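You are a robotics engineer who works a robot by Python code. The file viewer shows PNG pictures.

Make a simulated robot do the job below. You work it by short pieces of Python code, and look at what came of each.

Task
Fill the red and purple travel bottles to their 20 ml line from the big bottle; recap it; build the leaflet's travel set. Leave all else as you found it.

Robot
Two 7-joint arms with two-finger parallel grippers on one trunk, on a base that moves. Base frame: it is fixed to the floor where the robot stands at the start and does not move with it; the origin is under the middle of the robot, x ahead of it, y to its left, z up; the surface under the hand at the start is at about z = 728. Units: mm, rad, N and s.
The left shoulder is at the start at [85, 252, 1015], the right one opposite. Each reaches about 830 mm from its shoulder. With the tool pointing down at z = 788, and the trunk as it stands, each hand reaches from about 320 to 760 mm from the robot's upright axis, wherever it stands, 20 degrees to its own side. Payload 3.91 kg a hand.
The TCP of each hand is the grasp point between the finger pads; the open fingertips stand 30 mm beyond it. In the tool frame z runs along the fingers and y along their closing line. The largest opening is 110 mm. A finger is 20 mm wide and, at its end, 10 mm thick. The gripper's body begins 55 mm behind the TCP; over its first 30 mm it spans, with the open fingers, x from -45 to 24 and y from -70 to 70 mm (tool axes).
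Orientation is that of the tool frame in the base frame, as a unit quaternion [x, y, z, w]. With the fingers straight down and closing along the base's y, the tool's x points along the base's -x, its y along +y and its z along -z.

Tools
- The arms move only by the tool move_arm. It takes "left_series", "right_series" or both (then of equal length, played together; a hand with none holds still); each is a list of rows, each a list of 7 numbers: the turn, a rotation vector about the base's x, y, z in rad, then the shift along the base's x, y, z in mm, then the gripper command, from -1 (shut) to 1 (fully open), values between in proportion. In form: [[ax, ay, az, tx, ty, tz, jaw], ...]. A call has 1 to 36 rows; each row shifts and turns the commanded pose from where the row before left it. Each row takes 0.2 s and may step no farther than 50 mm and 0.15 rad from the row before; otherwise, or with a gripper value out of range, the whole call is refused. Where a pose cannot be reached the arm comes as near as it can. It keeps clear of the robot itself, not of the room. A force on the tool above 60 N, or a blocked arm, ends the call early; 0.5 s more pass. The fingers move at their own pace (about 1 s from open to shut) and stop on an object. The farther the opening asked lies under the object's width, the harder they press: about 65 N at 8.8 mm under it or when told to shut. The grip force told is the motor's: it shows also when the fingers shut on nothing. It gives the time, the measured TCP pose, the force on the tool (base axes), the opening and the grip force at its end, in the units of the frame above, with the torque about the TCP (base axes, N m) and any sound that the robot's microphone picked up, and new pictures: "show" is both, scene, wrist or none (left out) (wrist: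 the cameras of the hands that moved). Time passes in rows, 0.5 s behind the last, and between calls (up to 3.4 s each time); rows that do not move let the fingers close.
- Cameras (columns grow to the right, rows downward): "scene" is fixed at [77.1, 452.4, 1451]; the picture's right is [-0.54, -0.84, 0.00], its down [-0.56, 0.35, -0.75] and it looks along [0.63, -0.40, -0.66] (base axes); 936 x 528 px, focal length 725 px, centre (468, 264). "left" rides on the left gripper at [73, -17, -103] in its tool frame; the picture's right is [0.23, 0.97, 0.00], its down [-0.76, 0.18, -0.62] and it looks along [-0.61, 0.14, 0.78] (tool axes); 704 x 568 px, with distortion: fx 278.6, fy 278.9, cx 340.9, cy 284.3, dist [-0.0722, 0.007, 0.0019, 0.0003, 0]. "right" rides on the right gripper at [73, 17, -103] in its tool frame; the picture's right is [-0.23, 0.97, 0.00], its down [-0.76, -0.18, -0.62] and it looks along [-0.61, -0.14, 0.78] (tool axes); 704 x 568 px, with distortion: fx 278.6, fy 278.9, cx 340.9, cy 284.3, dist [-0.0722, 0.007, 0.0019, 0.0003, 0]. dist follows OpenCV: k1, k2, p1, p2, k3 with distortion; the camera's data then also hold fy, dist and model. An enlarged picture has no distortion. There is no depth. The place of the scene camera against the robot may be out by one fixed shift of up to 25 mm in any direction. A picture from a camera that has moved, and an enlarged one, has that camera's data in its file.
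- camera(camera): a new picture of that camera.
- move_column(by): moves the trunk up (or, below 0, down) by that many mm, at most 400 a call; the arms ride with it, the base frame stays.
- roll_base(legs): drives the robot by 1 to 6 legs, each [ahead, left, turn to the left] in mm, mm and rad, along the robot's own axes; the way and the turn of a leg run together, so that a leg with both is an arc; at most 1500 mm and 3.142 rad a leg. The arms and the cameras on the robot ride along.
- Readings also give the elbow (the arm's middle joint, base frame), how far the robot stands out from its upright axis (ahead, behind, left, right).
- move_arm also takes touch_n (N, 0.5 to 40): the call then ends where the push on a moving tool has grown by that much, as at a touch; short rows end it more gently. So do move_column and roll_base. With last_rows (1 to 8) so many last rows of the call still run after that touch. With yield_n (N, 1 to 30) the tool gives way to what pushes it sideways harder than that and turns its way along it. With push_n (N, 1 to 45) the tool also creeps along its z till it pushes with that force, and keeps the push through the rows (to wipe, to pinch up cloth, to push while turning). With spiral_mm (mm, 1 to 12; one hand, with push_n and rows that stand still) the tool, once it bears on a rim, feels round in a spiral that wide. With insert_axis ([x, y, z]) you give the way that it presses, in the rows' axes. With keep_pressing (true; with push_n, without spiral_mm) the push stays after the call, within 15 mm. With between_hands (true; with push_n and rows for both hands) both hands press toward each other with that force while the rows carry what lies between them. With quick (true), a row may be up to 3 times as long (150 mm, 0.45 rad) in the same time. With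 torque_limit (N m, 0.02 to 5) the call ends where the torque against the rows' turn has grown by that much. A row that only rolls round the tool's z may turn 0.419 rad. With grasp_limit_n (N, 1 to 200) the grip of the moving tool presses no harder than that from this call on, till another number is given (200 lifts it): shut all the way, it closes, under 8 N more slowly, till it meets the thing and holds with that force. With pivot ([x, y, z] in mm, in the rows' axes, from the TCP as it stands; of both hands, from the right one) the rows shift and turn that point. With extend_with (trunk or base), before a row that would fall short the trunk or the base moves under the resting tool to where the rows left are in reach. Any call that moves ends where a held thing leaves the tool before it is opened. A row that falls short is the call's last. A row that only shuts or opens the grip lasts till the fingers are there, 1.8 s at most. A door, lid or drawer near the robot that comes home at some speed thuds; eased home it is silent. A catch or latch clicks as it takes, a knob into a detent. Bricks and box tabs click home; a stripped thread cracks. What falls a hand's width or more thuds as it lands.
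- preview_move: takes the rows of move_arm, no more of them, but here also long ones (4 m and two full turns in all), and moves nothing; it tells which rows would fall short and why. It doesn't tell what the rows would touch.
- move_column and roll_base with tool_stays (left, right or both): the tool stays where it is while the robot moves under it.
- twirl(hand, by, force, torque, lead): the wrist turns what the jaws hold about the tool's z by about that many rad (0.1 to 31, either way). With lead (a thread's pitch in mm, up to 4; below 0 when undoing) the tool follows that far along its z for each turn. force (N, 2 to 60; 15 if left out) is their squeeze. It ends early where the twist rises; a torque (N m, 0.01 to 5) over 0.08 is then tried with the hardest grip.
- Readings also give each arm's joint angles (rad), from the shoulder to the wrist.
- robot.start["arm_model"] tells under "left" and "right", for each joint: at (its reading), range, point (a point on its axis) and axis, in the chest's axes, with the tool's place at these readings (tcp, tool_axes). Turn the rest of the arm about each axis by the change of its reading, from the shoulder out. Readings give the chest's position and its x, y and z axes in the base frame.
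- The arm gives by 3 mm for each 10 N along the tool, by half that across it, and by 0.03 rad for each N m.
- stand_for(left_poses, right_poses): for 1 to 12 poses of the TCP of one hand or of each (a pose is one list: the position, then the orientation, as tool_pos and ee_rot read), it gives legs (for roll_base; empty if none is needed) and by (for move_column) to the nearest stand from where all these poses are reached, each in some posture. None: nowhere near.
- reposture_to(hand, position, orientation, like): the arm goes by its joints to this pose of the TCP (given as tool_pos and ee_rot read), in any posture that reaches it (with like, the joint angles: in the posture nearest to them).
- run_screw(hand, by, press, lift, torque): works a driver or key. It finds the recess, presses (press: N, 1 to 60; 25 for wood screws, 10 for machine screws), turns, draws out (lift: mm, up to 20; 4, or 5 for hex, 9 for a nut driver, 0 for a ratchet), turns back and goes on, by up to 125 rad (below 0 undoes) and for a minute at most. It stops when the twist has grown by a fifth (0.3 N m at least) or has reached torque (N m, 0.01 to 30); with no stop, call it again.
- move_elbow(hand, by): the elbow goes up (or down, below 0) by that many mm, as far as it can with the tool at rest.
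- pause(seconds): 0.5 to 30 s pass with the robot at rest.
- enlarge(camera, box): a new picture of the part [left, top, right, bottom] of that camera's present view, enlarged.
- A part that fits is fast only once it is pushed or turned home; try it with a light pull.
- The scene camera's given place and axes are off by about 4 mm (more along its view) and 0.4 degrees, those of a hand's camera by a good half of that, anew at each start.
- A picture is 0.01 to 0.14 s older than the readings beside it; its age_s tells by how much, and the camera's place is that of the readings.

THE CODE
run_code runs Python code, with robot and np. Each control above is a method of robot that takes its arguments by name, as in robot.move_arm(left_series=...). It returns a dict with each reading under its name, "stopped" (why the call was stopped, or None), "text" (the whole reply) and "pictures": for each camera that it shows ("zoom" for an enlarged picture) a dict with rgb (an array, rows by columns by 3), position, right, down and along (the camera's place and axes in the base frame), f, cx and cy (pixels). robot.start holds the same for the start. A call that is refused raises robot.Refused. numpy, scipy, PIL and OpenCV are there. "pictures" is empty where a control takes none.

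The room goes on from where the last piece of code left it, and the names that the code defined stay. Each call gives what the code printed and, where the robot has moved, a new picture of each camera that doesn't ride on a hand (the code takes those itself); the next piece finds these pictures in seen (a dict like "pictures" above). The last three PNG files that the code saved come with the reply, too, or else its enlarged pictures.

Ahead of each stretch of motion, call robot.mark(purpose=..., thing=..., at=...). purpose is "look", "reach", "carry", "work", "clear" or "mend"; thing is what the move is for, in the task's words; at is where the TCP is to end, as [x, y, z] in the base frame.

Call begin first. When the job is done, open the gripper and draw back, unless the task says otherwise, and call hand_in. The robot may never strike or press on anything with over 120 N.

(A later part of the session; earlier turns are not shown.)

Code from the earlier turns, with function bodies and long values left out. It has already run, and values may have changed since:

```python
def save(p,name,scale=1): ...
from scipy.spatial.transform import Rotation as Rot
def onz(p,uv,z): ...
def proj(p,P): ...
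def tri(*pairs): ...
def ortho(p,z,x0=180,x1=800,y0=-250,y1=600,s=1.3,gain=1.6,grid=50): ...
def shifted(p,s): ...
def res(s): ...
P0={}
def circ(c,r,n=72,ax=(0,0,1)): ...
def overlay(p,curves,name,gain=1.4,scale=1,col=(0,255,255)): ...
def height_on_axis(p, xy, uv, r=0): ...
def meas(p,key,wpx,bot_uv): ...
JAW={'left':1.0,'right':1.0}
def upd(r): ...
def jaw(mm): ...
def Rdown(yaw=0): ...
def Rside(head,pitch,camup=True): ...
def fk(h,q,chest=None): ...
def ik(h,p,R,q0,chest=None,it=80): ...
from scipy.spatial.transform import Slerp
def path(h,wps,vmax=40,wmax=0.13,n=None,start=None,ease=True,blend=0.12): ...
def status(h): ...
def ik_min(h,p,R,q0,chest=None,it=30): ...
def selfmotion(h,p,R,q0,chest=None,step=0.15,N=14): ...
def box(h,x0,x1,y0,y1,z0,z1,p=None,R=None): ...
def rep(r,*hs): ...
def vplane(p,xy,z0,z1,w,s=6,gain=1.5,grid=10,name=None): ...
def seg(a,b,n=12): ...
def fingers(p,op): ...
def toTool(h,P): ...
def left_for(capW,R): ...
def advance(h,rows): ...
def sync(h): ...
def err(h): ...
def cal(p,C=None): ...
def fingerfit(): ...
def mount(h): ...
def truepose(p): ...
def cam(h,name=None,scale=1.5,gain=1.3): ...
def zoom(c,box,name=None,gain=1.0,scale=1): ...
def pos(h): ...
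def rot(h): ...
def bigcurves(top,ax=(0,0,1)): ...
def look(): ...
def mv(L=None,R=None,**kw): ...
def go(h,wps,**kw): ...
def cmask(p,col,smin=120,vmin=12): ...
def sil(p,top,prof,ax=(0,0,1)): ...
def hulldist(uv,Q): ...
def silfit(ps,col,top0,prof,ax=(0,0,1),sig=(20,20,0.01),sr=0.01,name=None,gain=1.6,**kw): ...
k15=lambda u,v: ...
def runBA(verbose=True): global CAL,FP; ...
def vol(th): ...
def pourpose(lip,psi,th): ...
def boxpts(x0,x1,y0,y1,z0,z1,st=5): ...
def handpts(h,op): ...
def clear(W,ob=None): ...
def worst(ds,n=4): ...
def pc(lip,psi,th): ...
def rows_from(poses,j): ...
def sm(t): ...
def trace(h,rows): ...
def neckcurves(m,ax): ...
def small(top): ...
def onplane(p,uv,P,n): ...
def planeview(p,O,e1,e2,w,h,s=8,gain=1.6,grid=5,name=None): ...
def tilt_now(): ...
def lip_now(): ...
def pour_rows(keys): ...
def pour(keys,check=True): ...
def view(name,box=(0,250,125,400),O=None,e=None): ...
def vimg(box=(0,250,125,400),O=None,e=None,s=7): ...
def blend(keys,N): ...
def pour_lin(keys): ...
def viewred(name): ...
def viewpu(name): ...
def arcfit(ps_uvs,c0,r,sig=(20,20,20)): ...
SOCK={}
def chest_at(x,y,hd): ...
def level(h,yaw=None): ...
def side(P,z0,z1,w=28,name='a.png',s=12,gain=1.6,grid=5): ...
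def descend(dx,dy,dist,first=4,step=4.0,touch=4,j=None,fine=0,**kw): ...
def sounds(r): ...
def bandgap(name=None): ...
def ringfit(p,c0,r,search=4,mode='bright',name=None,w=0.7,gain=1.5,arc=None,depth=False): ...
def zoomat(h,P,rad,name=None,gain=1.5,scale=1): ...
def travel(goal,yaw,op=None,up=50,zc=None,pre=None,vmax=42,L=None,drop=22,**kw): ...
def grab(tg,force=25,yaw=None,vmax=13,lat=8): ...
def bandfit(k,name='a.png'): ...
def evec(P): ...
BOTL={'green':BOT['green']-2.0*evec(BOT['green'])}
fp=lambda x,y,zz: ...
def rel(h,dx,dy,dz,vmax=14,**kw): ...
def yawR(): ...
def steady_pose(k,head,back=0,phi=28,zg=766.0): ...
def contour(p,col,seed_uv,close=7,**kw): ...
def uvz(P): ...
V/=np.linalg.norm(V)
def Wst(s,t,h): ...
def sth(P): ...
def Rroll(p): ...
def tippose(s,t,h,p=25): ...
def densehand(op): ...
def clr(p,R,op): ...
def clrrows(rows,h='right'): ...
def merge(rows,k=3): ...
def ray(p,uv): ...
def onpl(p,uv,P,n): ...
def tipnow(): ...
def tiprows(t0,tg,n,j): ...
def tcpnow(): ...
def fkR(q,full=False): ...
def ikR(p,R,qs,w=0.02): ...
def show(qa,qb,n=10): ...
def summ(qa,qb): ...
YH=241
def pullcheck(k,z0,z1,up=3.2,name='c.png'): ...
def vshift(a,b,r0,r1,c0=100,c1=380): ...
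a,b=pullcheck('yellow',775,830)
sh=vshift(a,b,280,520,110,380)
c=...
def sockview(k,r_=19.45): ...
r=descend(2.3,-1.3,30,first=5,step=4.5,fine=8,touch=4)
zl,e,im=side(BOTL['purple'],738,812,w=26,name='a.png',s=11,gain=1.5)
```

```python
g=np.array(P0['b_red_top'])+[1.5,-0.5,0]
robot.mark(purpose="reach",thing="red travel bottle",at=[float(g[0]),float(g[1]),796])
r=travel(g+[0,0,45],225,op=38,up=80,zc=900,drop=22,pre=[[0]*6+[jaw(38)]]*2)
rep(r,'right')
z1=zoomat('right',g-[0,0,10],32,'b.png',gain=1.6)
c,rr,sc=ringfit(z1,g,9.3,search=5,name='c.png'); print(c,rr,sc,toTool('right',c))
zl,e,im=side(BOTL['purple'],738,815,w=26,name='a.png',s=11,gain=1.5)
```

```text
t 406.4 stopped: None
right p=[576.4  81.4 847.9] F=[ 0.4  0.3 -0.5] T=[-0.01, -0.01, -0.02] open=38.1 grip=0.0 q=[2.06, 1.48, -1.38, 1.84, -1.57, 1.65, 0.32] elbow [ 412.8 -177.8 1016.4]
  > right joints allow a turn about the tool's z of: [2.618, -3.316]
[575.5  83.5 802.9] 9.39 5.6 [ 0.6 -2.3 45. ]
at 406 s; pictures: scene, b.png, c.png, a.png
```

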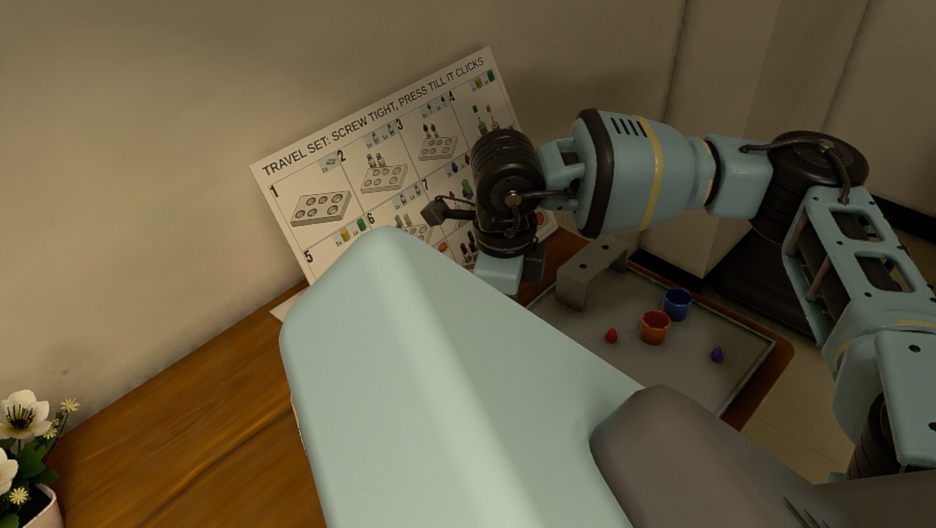

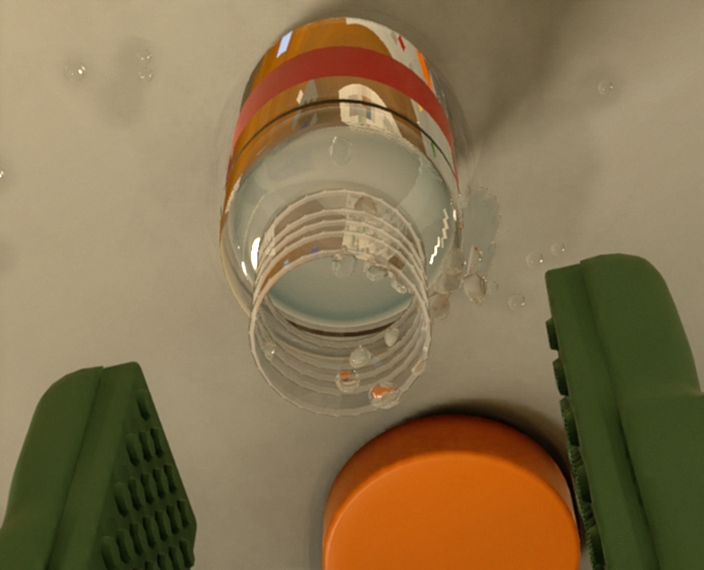

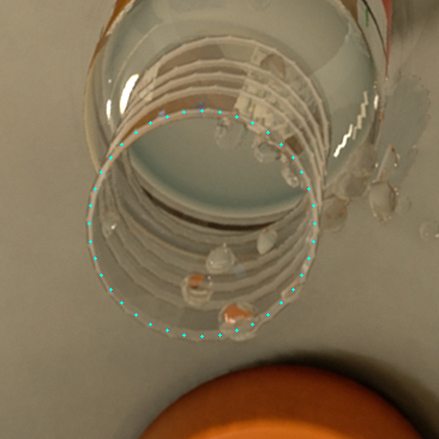

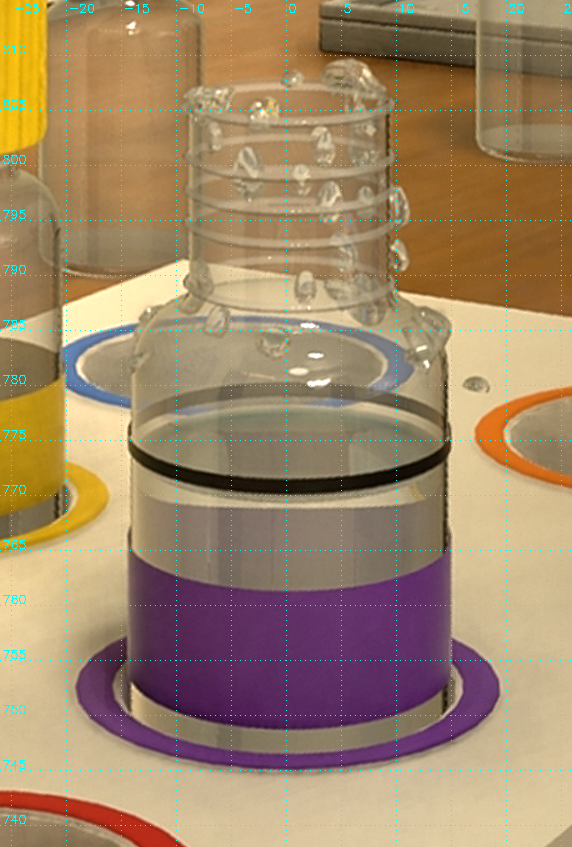

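```python
zl,e,im=side(BOTL['purple'],762,784,w=17,name='a.png',s=36,gain=1.9,grid=0)
print(zl['position'],BOTL['purple'])
col=im[:,int(17*36)-25:int(17*36)+25].astype(float).mean(1)
for i in range(0,len(col),6): print(round(784-i/36,2),col[i].round().astype(int).tolist(),end=' | ')
```

```text
[ 58.8 685.6 859.8] [265.5 495.6 750.4]
784.0 [180, 166, 128] | 783.83 [192, 175, 137] | 783.67 [195, 177, 136] | 783.5 [203, 184, 142] | 783.33 [207, 187, 146] | 783.17 [205, 183, 139] | 783.0 [207, 184, 138] | 782.83 [208, 186, 143] | 782.67 [197, 178, 138] | 782.5 [195, 177, 140] | 782.33 [198, 182, 145] | 782.17 [197, 181, 145] | 782.0 [200, 183, 146] | 781.83 [202, 185, 148] | 781.67 [199, 183, 146] | 781.5 [213, 195, 157] | 781.33 [223, 210, 177] | 781.17 [220, 207, 175] | 781.0 [208, 190, 154] | 780.83 [200, 181, 144] | 780.67 [202, 183, 145] | 780.5 [211, 191, 151] | 780.33 [192, 176, 139] | 780.17 [153, 139, 109] | 780.0 [152, 138, 108] | 779.83 [154, 140, 110] | 779.67 [152, 138, 108] | 779.5 [151, 137, 107] | 779.33 [150, 136, 106] | 779.17 [145, 131, 102] | 779.0 [154, 140, 110] | 778.83 [189, 172, 138] | 778.67 [188, 171, 137] | 778.5 [190, 173, 137] | 778.33 [183, 166, 131] | 778.17 [217, 200, 160] | 778.0 [212, 198, 158] | 777.83 [195, 188, 150] | 777.67 [181, 179, 143] | 777.5 [168, 168, 134] | 777.33 [158, 160, 127] | 777.17 [162, 162, 129] | 777.0 [164, 160, 128] | 776.83 [165, 158, 126] | 776.67 [168, 160, 127] | 776.5 [169, 159, 126] | 776.33 [167, 157, 123] | 776.17 [168, 155, 123] | 776.0 [167, 153, 121] | 775.83 [166, 153, 121] | 775.67 [158, 142, 117] | 775.5 [158, 143, 117] | 775.33 [160, 144, 117] | 775.17 [160, 144, 118] | 775.0 [160, 144, 118] | 774.83 [160, 145, 118] | 774.67 [159, 143, 117] | 774.5 [160, 144, 118] | 774.33 [159, 143, 117] | 774.17 [159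, 144, 116] | 774.0 [159, 144, 117] | 773.83 [159, 144, 117] | 773.67 [159, 144, 115] | 773.5 [158, 143, 116] | 773.33 [159, 144, 116] | 773.17 [159, 143, 117] | 773.0 [159, 144, 117] | 772.83 [159, 144, 117] | 772.67 [159, 144, 117] | 772.5 [158, 143, 116] | 772.33 [158, 142, 115] | 772.17 [160, 145, 116] | 772.0 [163, 149, 116] | 771.83 [162, 148, 115] | 771.67 [169, 156, 124] | 771.5 [102, 90, 68] | 771.33 [26, 15, 4] | 771.17 [32, 20, 11] | 771.0 [33, 21, 11] | 770.83 [33, 21, 11] | 770.67 [33, 22, 11] | 770.5 [33, 21, 11] | 770.33 [33, 21, 11] | 770.17 [28, 18, 6] | 770.0 [129, 116, 92] | 769.83 [165, 151, 118] | 769.67 [196, 180, 146] | 769.5 [186, 169, 135] | 769.33 [194, 176, 138] | 769.17 [250, 229, 183] | 769.0 [254, 236, 187] | 768.83 [204, 184, 152] | 768.67 [158, 138, 123] | 768.5 [164, 144, 130] | 768.33 [163, 144, 129] | 768.17 [164, 144, 130] | 768.0 [164, 144, 129] | 767.83 [165, 144, 129] | 767.67 [166, 145, 130] | 767.5 [165, 145, 130] | 767.33 [165, 144, 130] | 767.17 [165, 144, 129] | 767.0 [164, 145, 131] | 766.83 [164, 145, 129] | 766.67 [164, 145, 128] | 766.5 [165, 146, 129] | 766.33 [165, 145, 128] | 766.17 [164, 145, 127] | 766.0 [163, 145, 127] | 765.83 [164, 145, 128] | 765.67 [164, 146, 128] | 765.5 [164, 145, 127] | 765.33 [164, 145, 127] | 765.17 [165, 147, 128] | 765.0 [164, 145, 127] | 764.83 [165, 145, 127] | 764.67 [164, 146, 127] | 764.5 [164, 145, 128] | 764.33 [164, 146, 127] | 764.17 [165, 146, 128] | 764.0 [164, 145, 127] | 763.83 [164, 146, 127] | 763.67 [164, 145, 128] | 763.5 [164, 146, 128] | 763.33 [165, 146, 128] | 763.17 [164, 146, 127] | 763.0 [164, 145, 126] | 762.83 [164, 145, 125] | 762.67 [163, 146, 125] | 762.5 [163, 145, 122] | 762.33 [161, 144, 120] | 762.17 [160, 144, 120] |
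at 406 s; pictures: a.png
```

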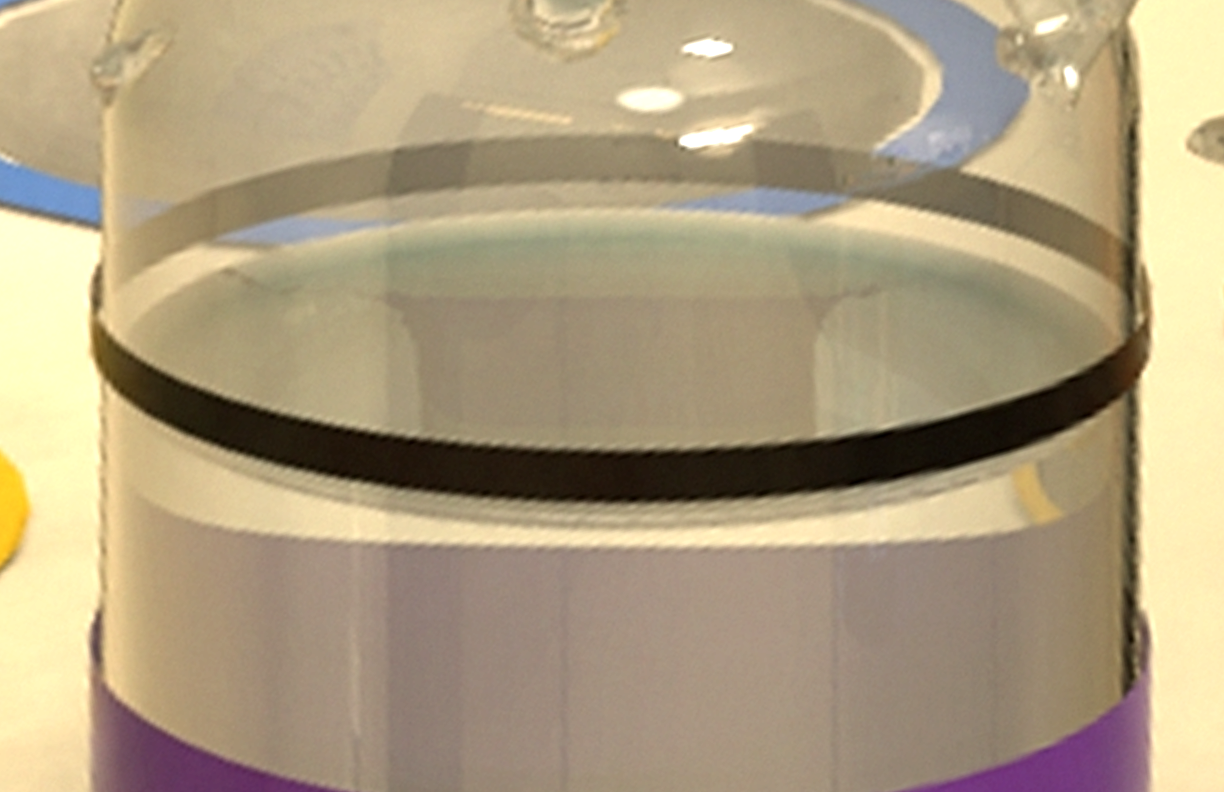

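```python
r=grab(c+[0,0,-6.5],25)
robot.mark(purpose="carry",thing="red travel bottle",at=[251.5,543,795])
r=travel(SOCK['red']+[0.5,2,70],YH,up=80,zc=922,drop=88,vmax=34)
rep(r,'right')
z,cs=sockview('red')
zl,e,im=side(BOTL['red'],738,800,w=26,name='a.png',s=13,gain=1.3); print(rot('right').inv().apply(e).round(2).tolist())
```

```text
grab right p=[576.1  83.9 797.8] F=[-0.1 -1.1 -0.4] T=[0.01, 0.03, 0.02] open=28.3 grip=15.1 q=[1.96, 1.47, -1.42, 1.84, -1.61, 1.52, 0.33] None
t 413.7 stopped: None
right p=[252.3 542.5 818.1] F=[-0.6 -0.3 -0.1] T=[-0.01, 0.0, -0.01] open=28.1 grip=24.3 q=[2.13, 0.03, -1.53, 1.38, -1.62, 1.6, 1.02] elbow [ 377.5  263.7 1001.9]
  > right joints allow a turn about the tool's z of: [1.92, -4.014]
socket [251.7 542.4 748.9] 19.27 8.8 tool [-0.4 -0.2 69.2]
by size [251.3 541.9 747.3] [-1.1 -0.3 70.8]
[-0.99, -0.13, -0.0]
at 414 s; pictures: scene, b.png, c.png, a.png
```

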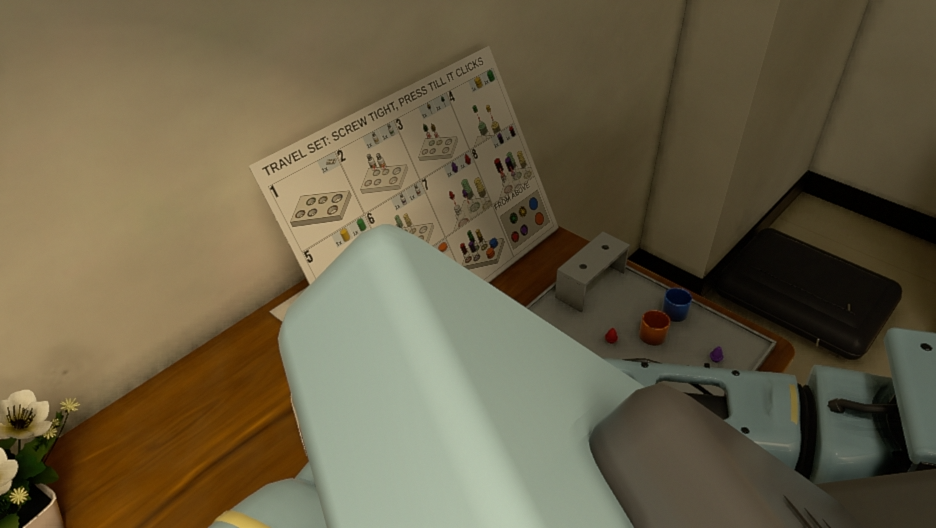

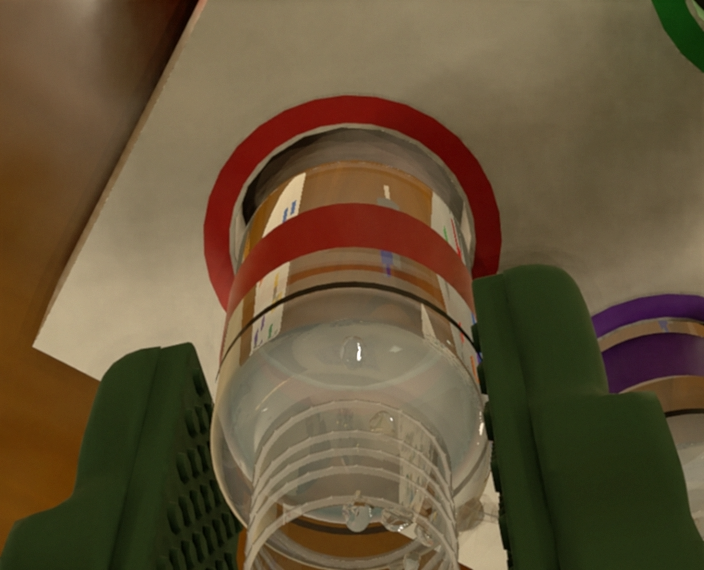

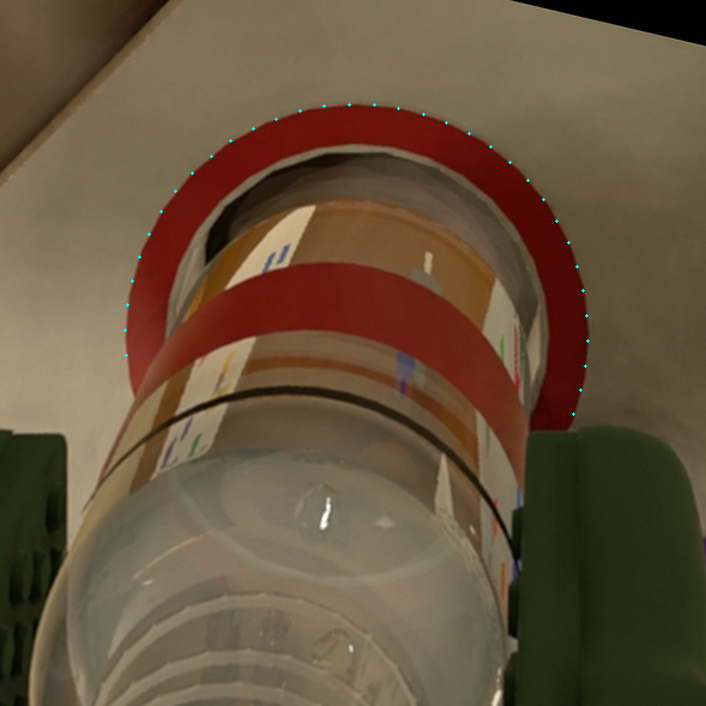

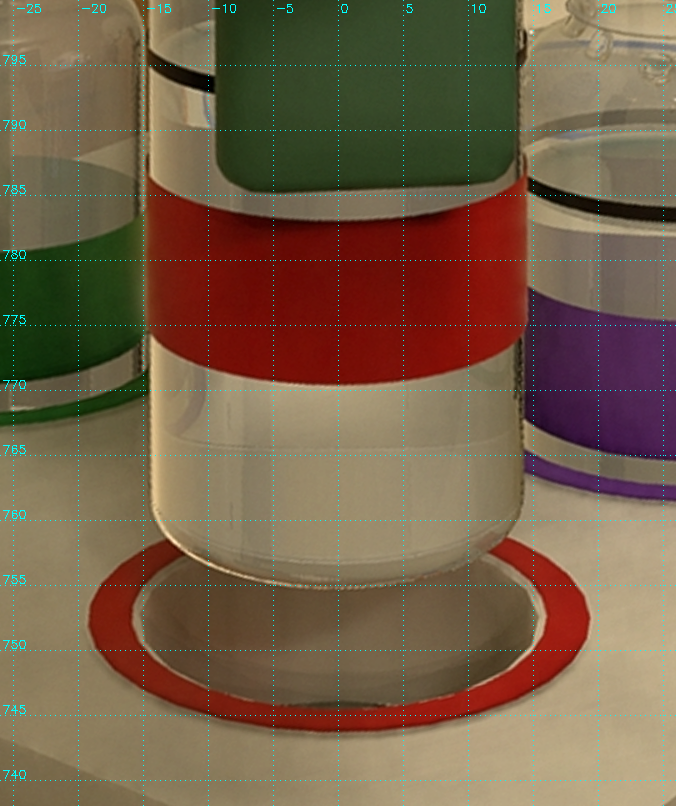

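```python
r=descend(-0.2,0,27,first=4,step=4.5,fine=8,touch=4)
rep(r,'right')
zl,e,im=side(BOTL['red'],738,812,w=26,name='a.png',s=11,gain=1.5)
print(robot.preview_move(right_series=go('right',[(pos('right')+[0,0,100],None),(np.array([400,170,900.]),Rdown(232)),(np.array(P0['dr_pu'])+[0,0,90],Rdown(222)),(np.array(P0['dr_pu'])+[0,0,15],Rdown(222))],vmax=45))['text'])
```

```text
went down 18.5 | F [-0.6  0.8  0. ] | stopped in row 11 (right hand): the forc | []
t 416.4 stopped: stopped in row 11 (right hand): the force on the tool changed by as much as was asked; the commanded pose now lies on the row's line, as far along as the tool got
right p=[250.4 542.4 799.6] F=[-0.6  0.8  0. ] T=[0.03, -0.02, 0.02] open=28.1 grip=25.0 q=[2.1, 0.03, -1.55, 1.37, -1.65, 1.57, 1.02] elbow [378.2 264.1 989.9]
  > right joints allow a turn about the tool's z of: [1.92, -4.014]
  > stopped in row 11 (right hand): the force on the tool changed by as much as was asked; the commanded pose now lies on the row's line, as far along as the tool got
every row is in reach
at 416 s; pictures: scene, a.png
```

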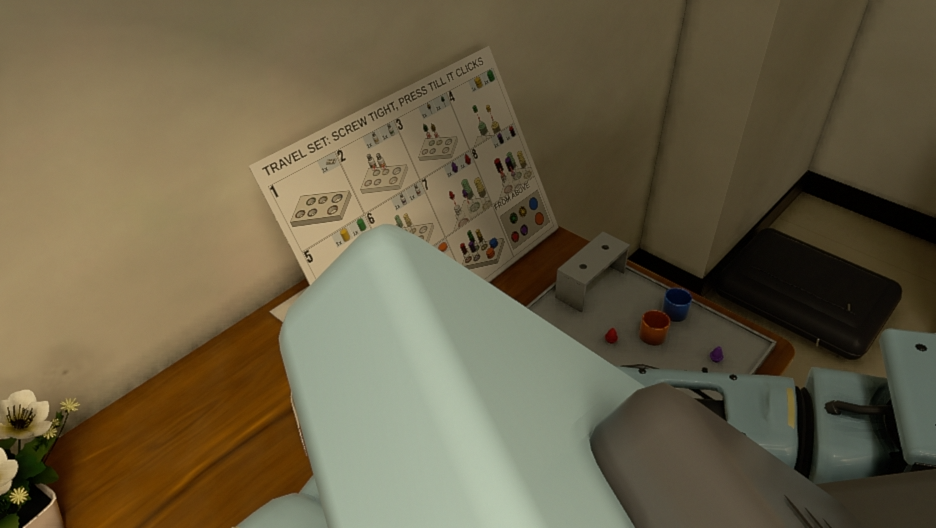

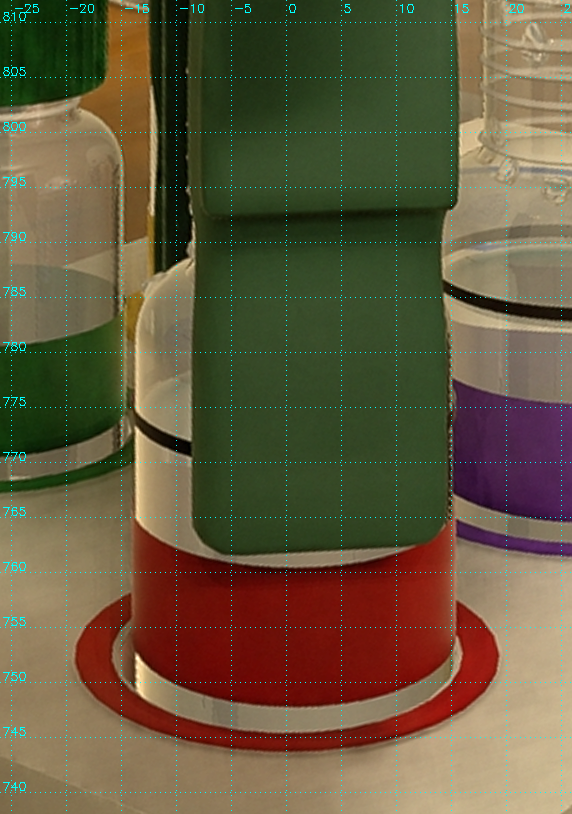

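```python
zsd=cal(zoom('scene',[690,335,745,375],None))
imd,_,_=vplane(zsd,np.array(P0['dr_pu']),728,768,16,s=20,gain=3.0,grid=5,name='c.png')
g=np.array(P0['dr_pu'])+[1,-0.5,0]
robot.mark(purpose="reach",thing="purple dropper",at=[float(g[0]),float(g[1]),777])
r=travel(g+[0,0,42],215,op=28,up=85,zc=905,drop=40,pre=[[0]*6+[jaw(38)]]*2)
rep(r,'right')
z1=zoomat('right',g-[0,0,10],22,'b.png',gain=2.4,scale=1.3)
zl,e,im=side(BOTL['red'],738,815,w=26,name='a.png',s=11,gain=1.5)
```

```text
right hand would fall short: row 17, 18, 19, 20 (row 17: joint 4 at its end (1 is at the shoulder); short by 21.0 mm and 0.017 rad; another posture of the arm reaches the last pose; with extend_with the robot looks for a place from which the rows are in reach)
Traceback (most recent call last):
  File "code149", line 5, in <module>
    r=travel(g+[0,0,42],215,op=28,up=85,zc=905,drop=40,pre=[[0]*6+[jaw(38)]]*2)
  File "code79", line 36, in travel
    if 'every row' not in t: print(t); raise RuntimeError('reach')
                                       ^^^^^^^^^^^^^^^^^^^^^^^^^^^
RuntimeError: reach
at 416 s; pictures: scene, c.png
```

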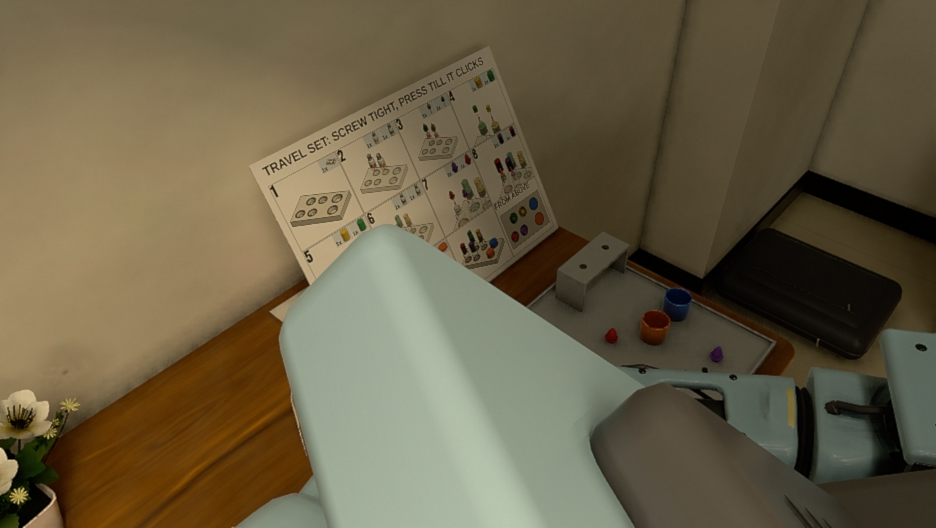

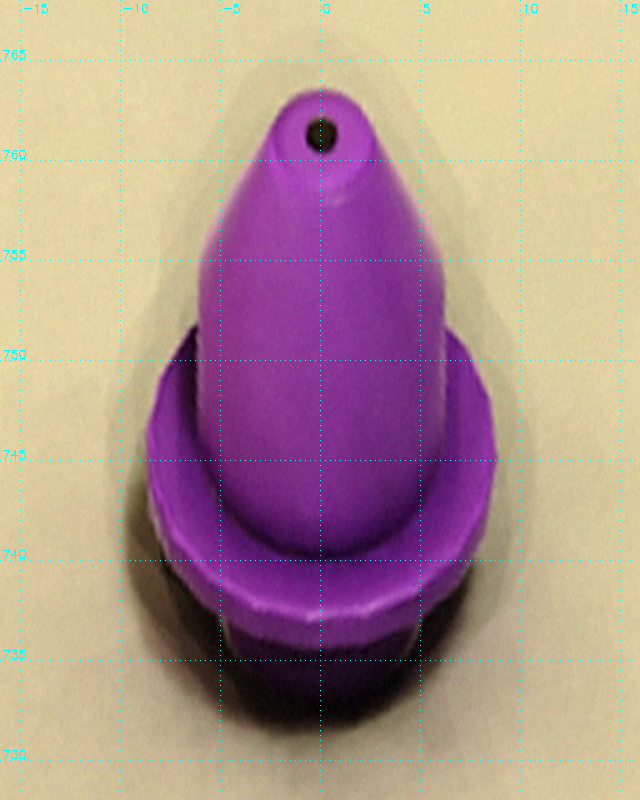

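```python
def travel(goal,yaw,op=None,up=50,zc=None,pre=None,vmax=42,L=None,drop=22,bow=0,**kw):
    """right hand: straight up, across in one flowing arc, down to goal"""
    p=pos('right'); goal=np.array(goal,float); pre=pre or []; j0=pre[-1][6] if pre else JAW['right']
    p1=p+sum((np.array(q[3:6]) for q in pre),np.zeros(3)); a=p1+[0,0,up]
    zc=max(a[2],goal[2]+drop)+12 if zc is None else zc
    mid=(a+goal)/2+bow*V; mid[2]=zc; R1=Rdown(yaw); Rm=Slerp([0,1],Rot.from_quat([rot('right').as_quat(),R1.as_quat()]))(0.5)
    d=goal-a; d[2]=0; d=d/np.linalg.norm(d)
    wps=[(a,None,None),(mid,Rm,op),(goal+[0,0,drop]-d*min(14,drop),R1,op),(goal,R1,op)]
    rows=pre+path('right',wps,start=(p1,rot('right'),j0),vmax=vmax)
    t=robot.preview_move(right_series=rows,**({'left_series':L+[[0]*6+[L[-1][6]]]*(len(rows)-len(L))} if L and len(L)<=len(rows) else {}))['text']
    if 'every row' not in t: print(t); raise RuntimeError('reach')
    r=mv(R=rows,L=L,**kw)
    if r['stopped']: print('STOPPED',r['stopped'])
    return r
r=travel(g+[0,0,42],215,op=28,up=85,zc=895,drop=40,bow=75,pre=[[0]*6+[jaw(38)]]*2)
rep(r,'right')
z1=zoomat('right',g-[0,0,10],22,'b.png',gain=2.4,scale=1.3)
c,rr,sc=ringfit(z1,np.r_[g[:2],745.3],8.6,search=5,mode='edge',arc=(-20,200),name='c.png',gain=2.4); print(c,rr,sc,toTool('right',c))
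zl,e,im=side(BOTL['red'],738,815,w=26,name='a.png',s=11,gain=1.5)
```

```text
t 422.4 stopped: None
right p=[ 439.7 -163.3  801.7] F=[ 0.7  0.2 -1.1] T=[0.0, 0.01, 0.0] open=28.1 grip=0.0 q=[2.19, 2.33, -1.66, 2.19, -1.63, 1.51, 0.0] elbow [ 174.1 -310.8 1012.9]
  > right joints allow a turn about the tool's z of: [2.967, -2.967]
[ 439.5 -163.2  745.3] 8.75 6.1 [ 0.2 -0.5 56.4]
at 422 s; pictures: scene, b.png, c.png, a.png
```

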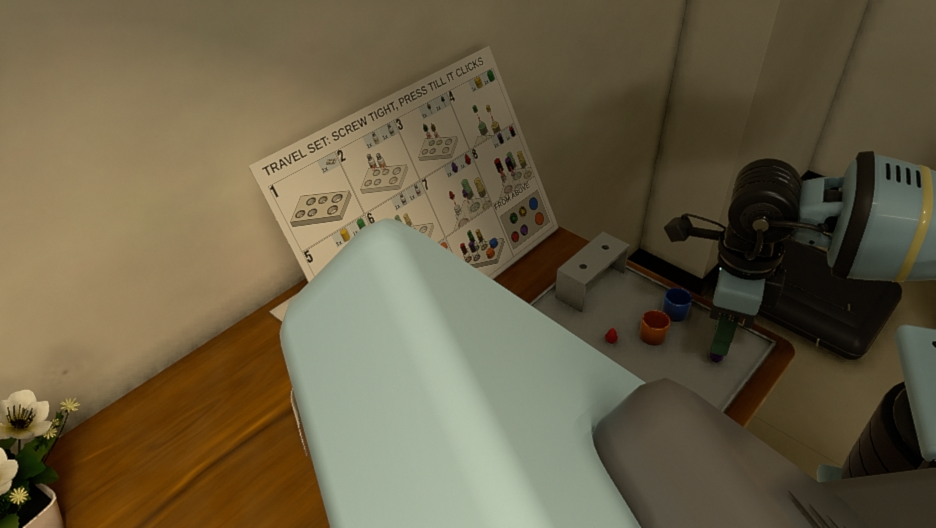

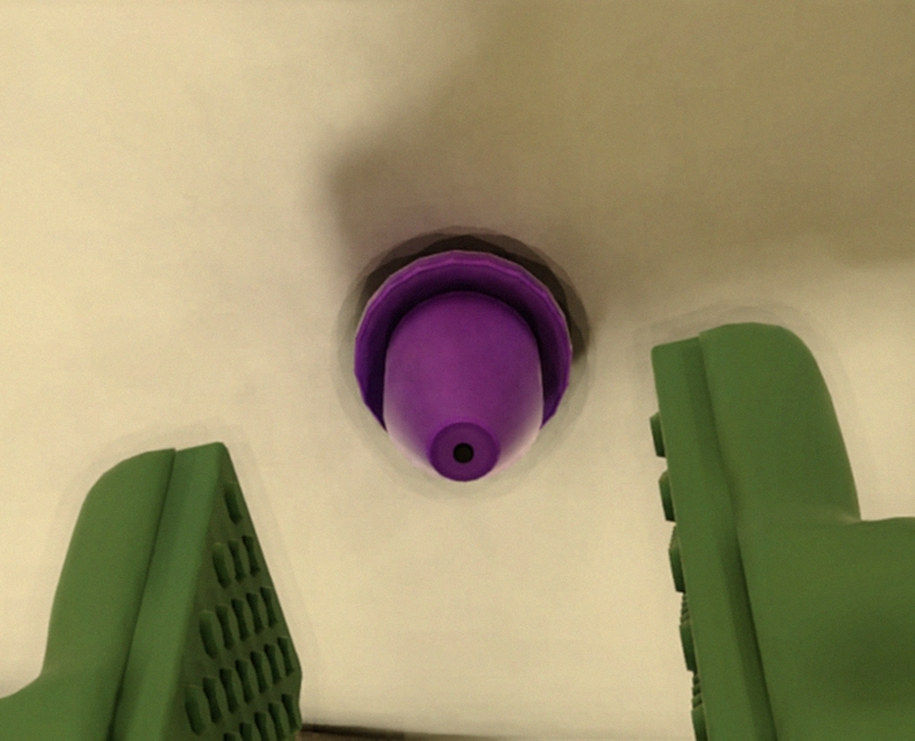

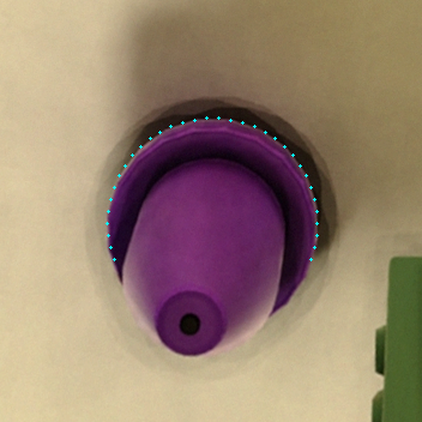

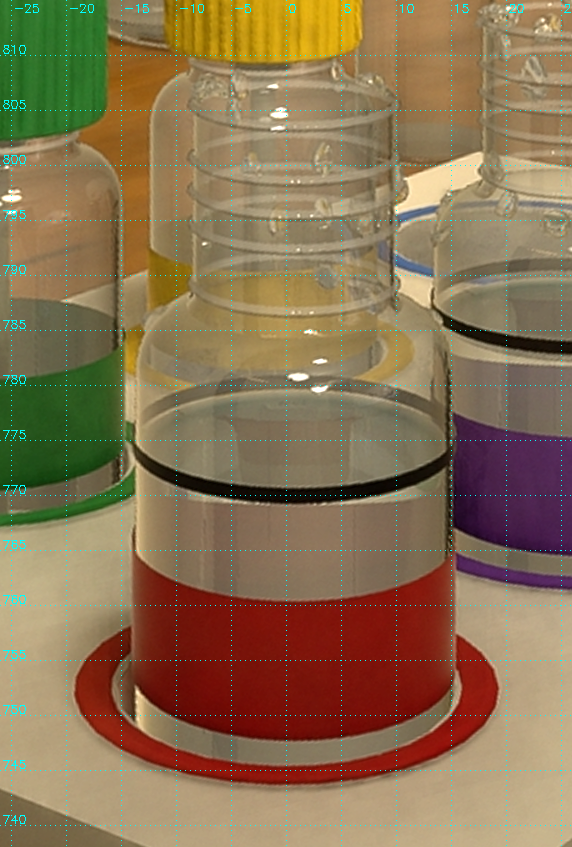

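```python
p=np.mean([(cam('right'),pos('right'))[1] for _ in range(2)],0)
rows=go('right',[(np.r_[c[:2],p[2]-8],level('right'),24),(np.r_[c[:2],776.6],None,22)],vmax=13)
r=mv(R=rows); rep(r,'right')
z1=zoomat('right',np.r_[c[:2],750],20,'b.png',gain=2.4,scale=1.3)
c2,rr,sc=ringfit(z1,np.r_[c[:2],745.3],8.6,search=4,mode='edge',arc=(-20,200)); print(c2,rr,sc,z1['tR'].inv().apply(c2-z1['tp']))
zsd=cal(zoom('scene',[690,330,745,375],None))
imd,_,_=vplane(zsd,np.array(P0['dr_pu']),725,768,22,s=16,gain=3.0,grid=5,name='c.png')
```

```text
t 423.6 stopped: None
right p=[ 439.7 -163.2  775. ] F=[-0.4 -0.2 -0.8] T=[-0.01, 0.02, -0.01] open=23.2 grip=0.1 q=[2.18, 2.32, -1.74, 2.18, -1.67, 1.43, 0.0] elbow [ 175.4 -312.7 1012. ]
  > right joints allow a turn about the tool's z of: [2.967, -2.967]
[ 441.2 -163.6  745.3] 8.65 5.9 [ 0.8  1.1 29.7]
at 424 s; pictures: scene, b.png, c.png
```

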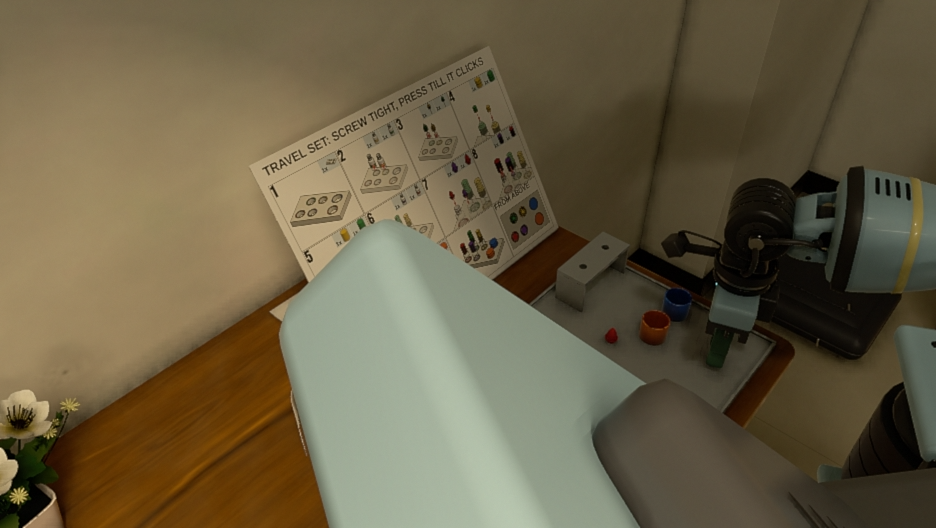

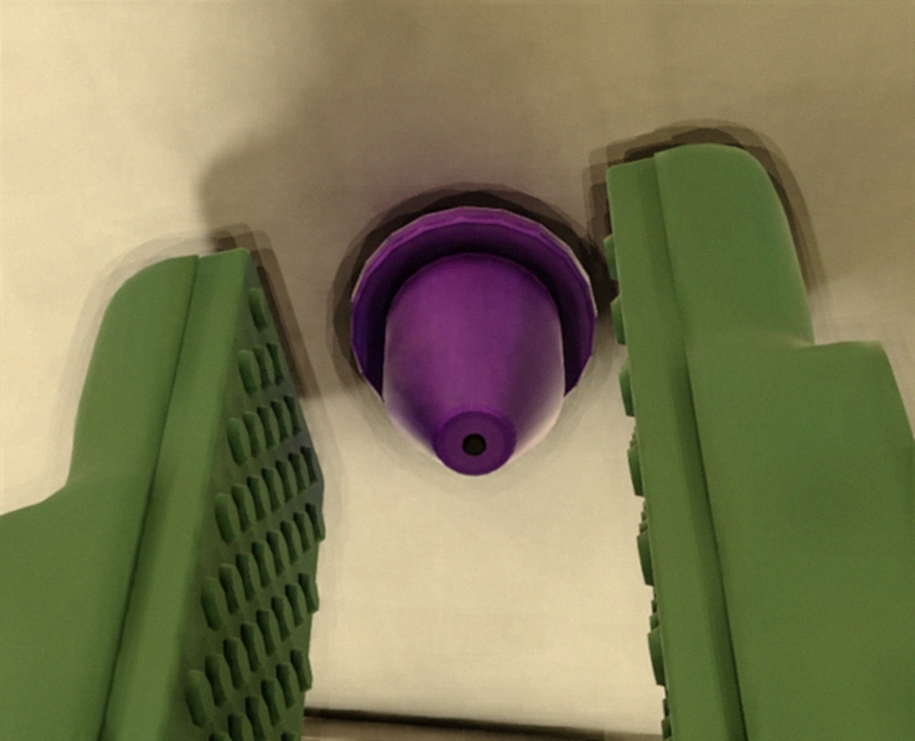

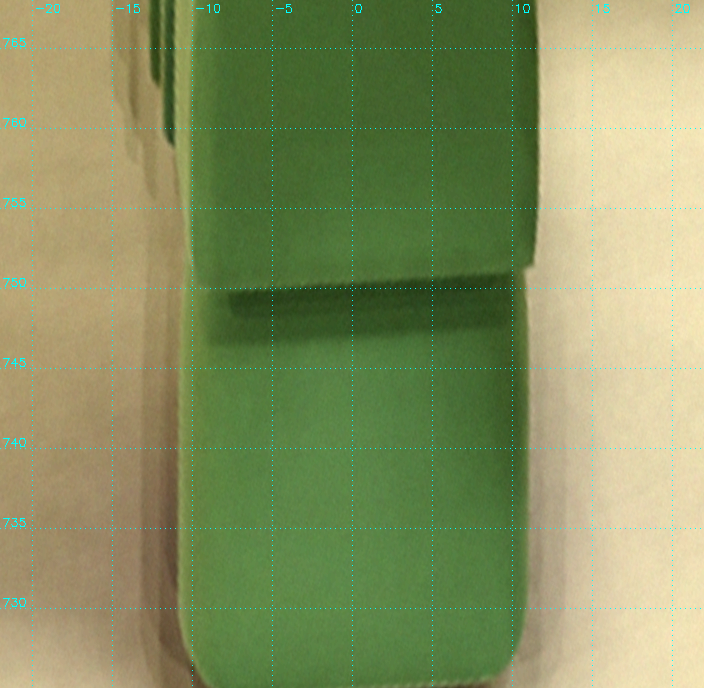

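```python
d=rot('right').apply([0.2,0.7,0])+[0,0,0.9]
r=mv(R=[[0,0,0]+[float(x) for x in d]+[jaw(21)],[0]*6+[-1.0]],grasp_limit_n=30); rep(r,'right')
z1=zoomat('right',np.r_[c[:2],750],20,'b.png',gain=2.4,scale=1.3)
```

```text
t 424.9 stopped: None
right p=[ 439.5 -163.1  777.2] F=[-0.5  0.1 -0.8] T=[-0.01, 0.0, 0.03] open=10.7 grip=31.3 q=[2.2, 2.32, -1.75, 2.18, -1.68, 1.45, 0.0] elbow [ 176.3 -309.5 1005.9]
  > right joints allow a turn about the tool's z of: [2.967, -2.967]
at 425 s; pictures: scene, b.png
```

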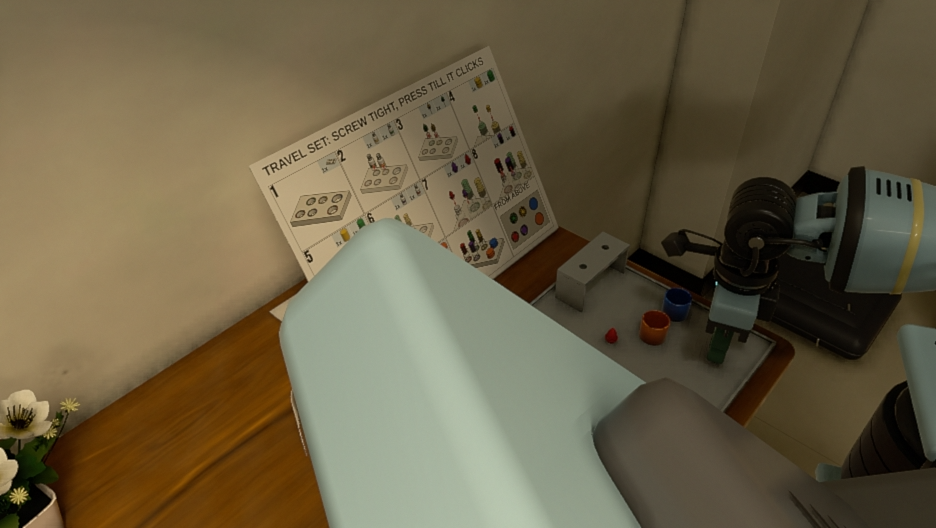

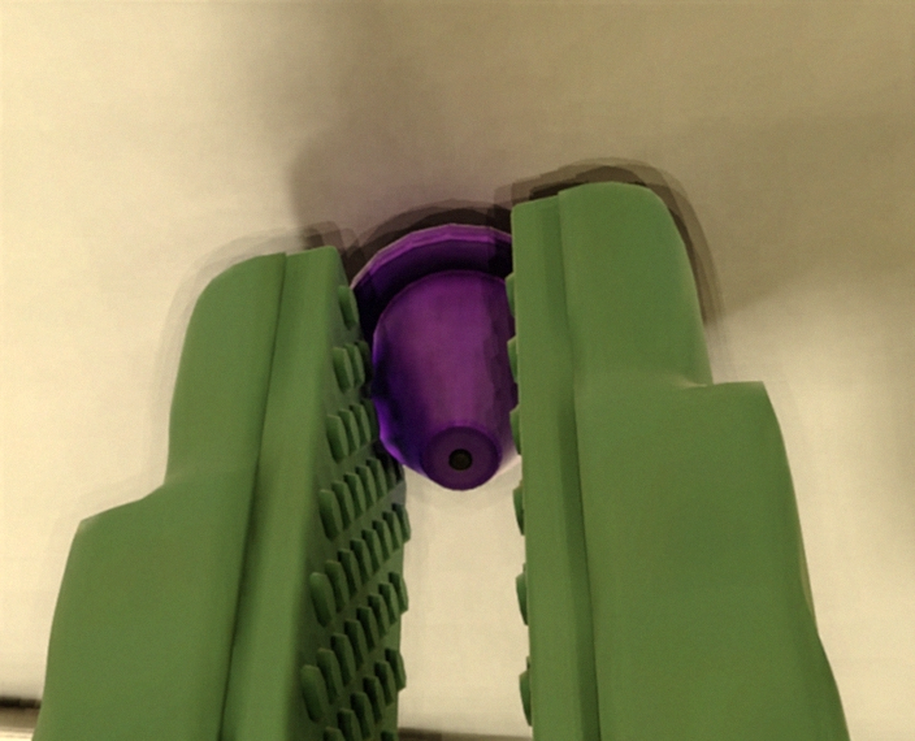

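```python
robot.mark(purpose="carry",thing="purple dropper",at=[266,495.5,836])
r=travel([266.0,495.3,853],YH,up=55,zc=905,drop=40,bow=70)
rep(r,'right')
zl,e,im=side(np.r_[BOTL['purple'][:2],810],792,830,w=18,name='a.png',s=20,gain=1.7)
z=zoomat('right',np.r_[SOCK['purple'][:2],806],18,'b.png',gain=1.8,scale=1.3)
c,rr,sc=ringfit(z,np.array([266,495.3,803.0]),9.3,search=4,arc=(0,180),name='c.png'); print(c,rr,sc,z['tR'].inv().apply(c-z['tp']))
```

```text
t 429.9 stopped: None
right p=[266.7 496.9 854.2] F=[-0.6  0.   0.8] T=[0.03, -0.02, -0.01] open=10.7 grip=31.2 q=[2.15, 0.18, -1.45, 1.59, -1.6, 1.69, 1.09] elbow [ 409.7  224.6 1010.8]
  > right joints allow a turn about the tool's z of: [1.92, -4.014]
[265.7 496.6 803. ] 9.02 6.0 [-0.9 -0.8 51.1]
at 430 s; pictures: scene, a.png, b.png, c.png
```

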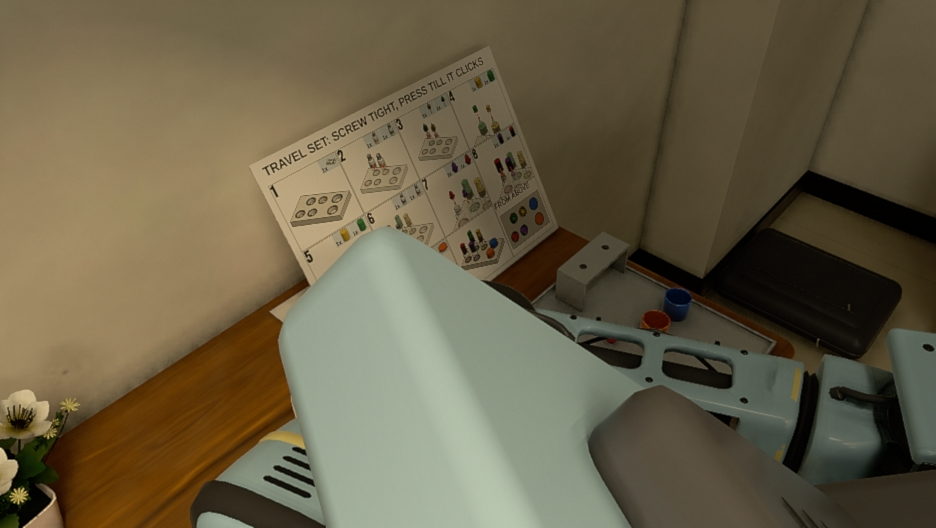

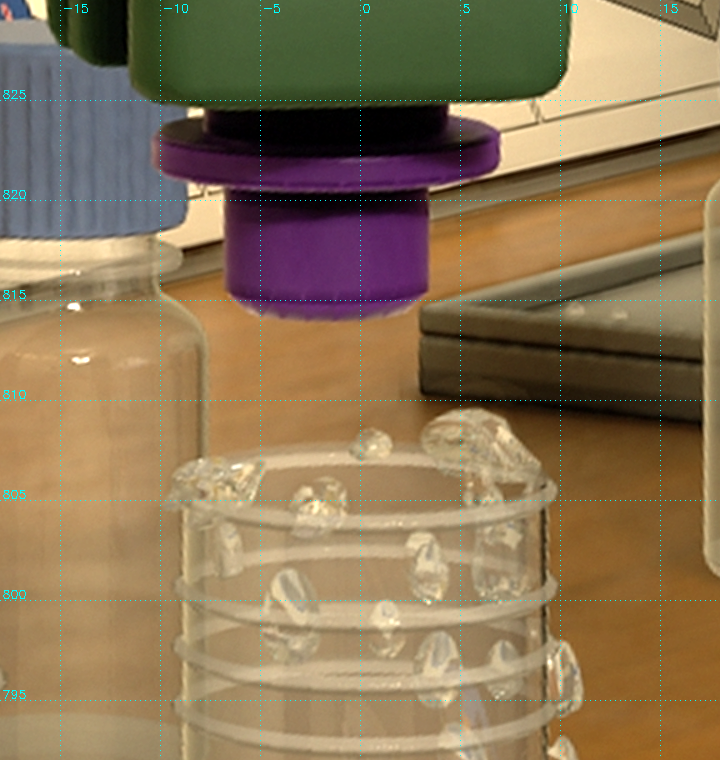

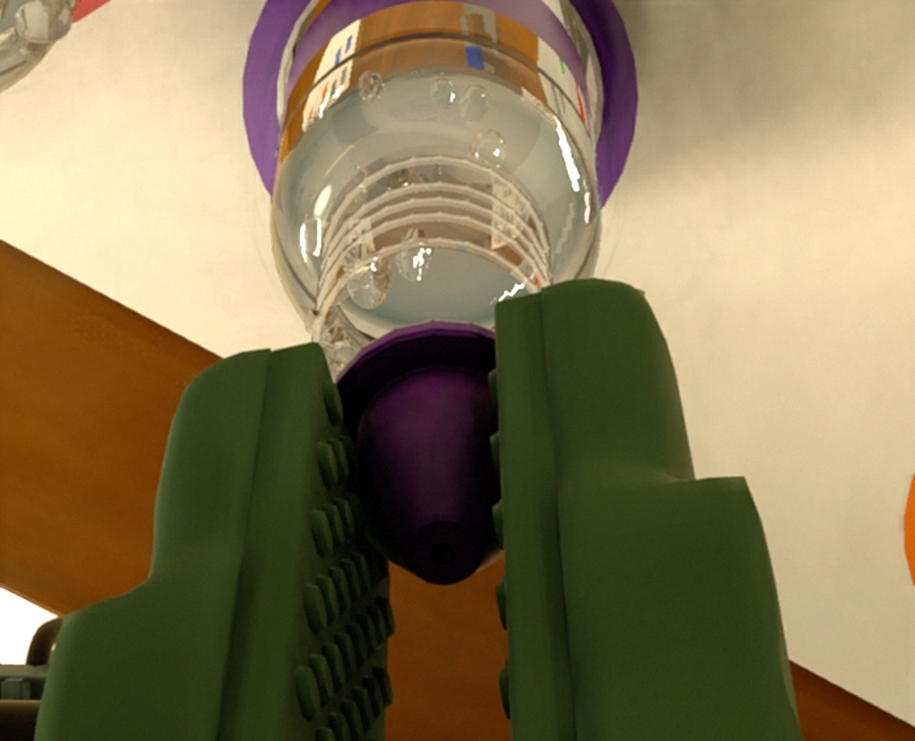

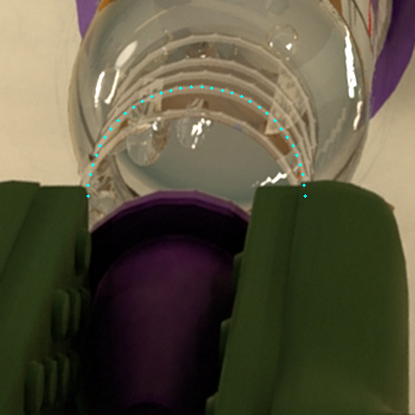

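```python
robot.mark(purpose="work",thing="purple dropper",at=[266,495.5,838])
r=descend(-1.8,-0.6,21,first=5,step=3,touch=7,fine=9)
rep(r,'right')
zl,e,im=side(np.r_[BOTL['purple'][:2],810],792,830,w=18,name='a.png',s=20,gain=1.7)
```

```text
went down 14.7 | F [ 0.  -0.2  1.3] | stopped in row 10 (right hand): the forc | []
t 432.5 stopped: stopped in row 10 (right hand): the force on the tool changed by as much as was asked; the commanded pose now lies on the row's line, as far along as the tool got
right p=[266.  494.2 839.5] F=[ 0.  -0.2  1.3] T=[0.01, 0.0, 0.0] open=10.8 grip=32.9 q=[2.13, 0.18, -1.46, 1.6, -1.62, 1.67, 1.1] elbow [ 408.9  224.4 1003. ]
  > right joints allow a turn about the tool's z of: [1.92, -4.014]
  > stopped in row 10 (right hand): the force on the tool changed by as much as was asked; the commanded pose now lies on the row's line, as far along as the tool got
at 432 s; pictures: scene, a.png
```

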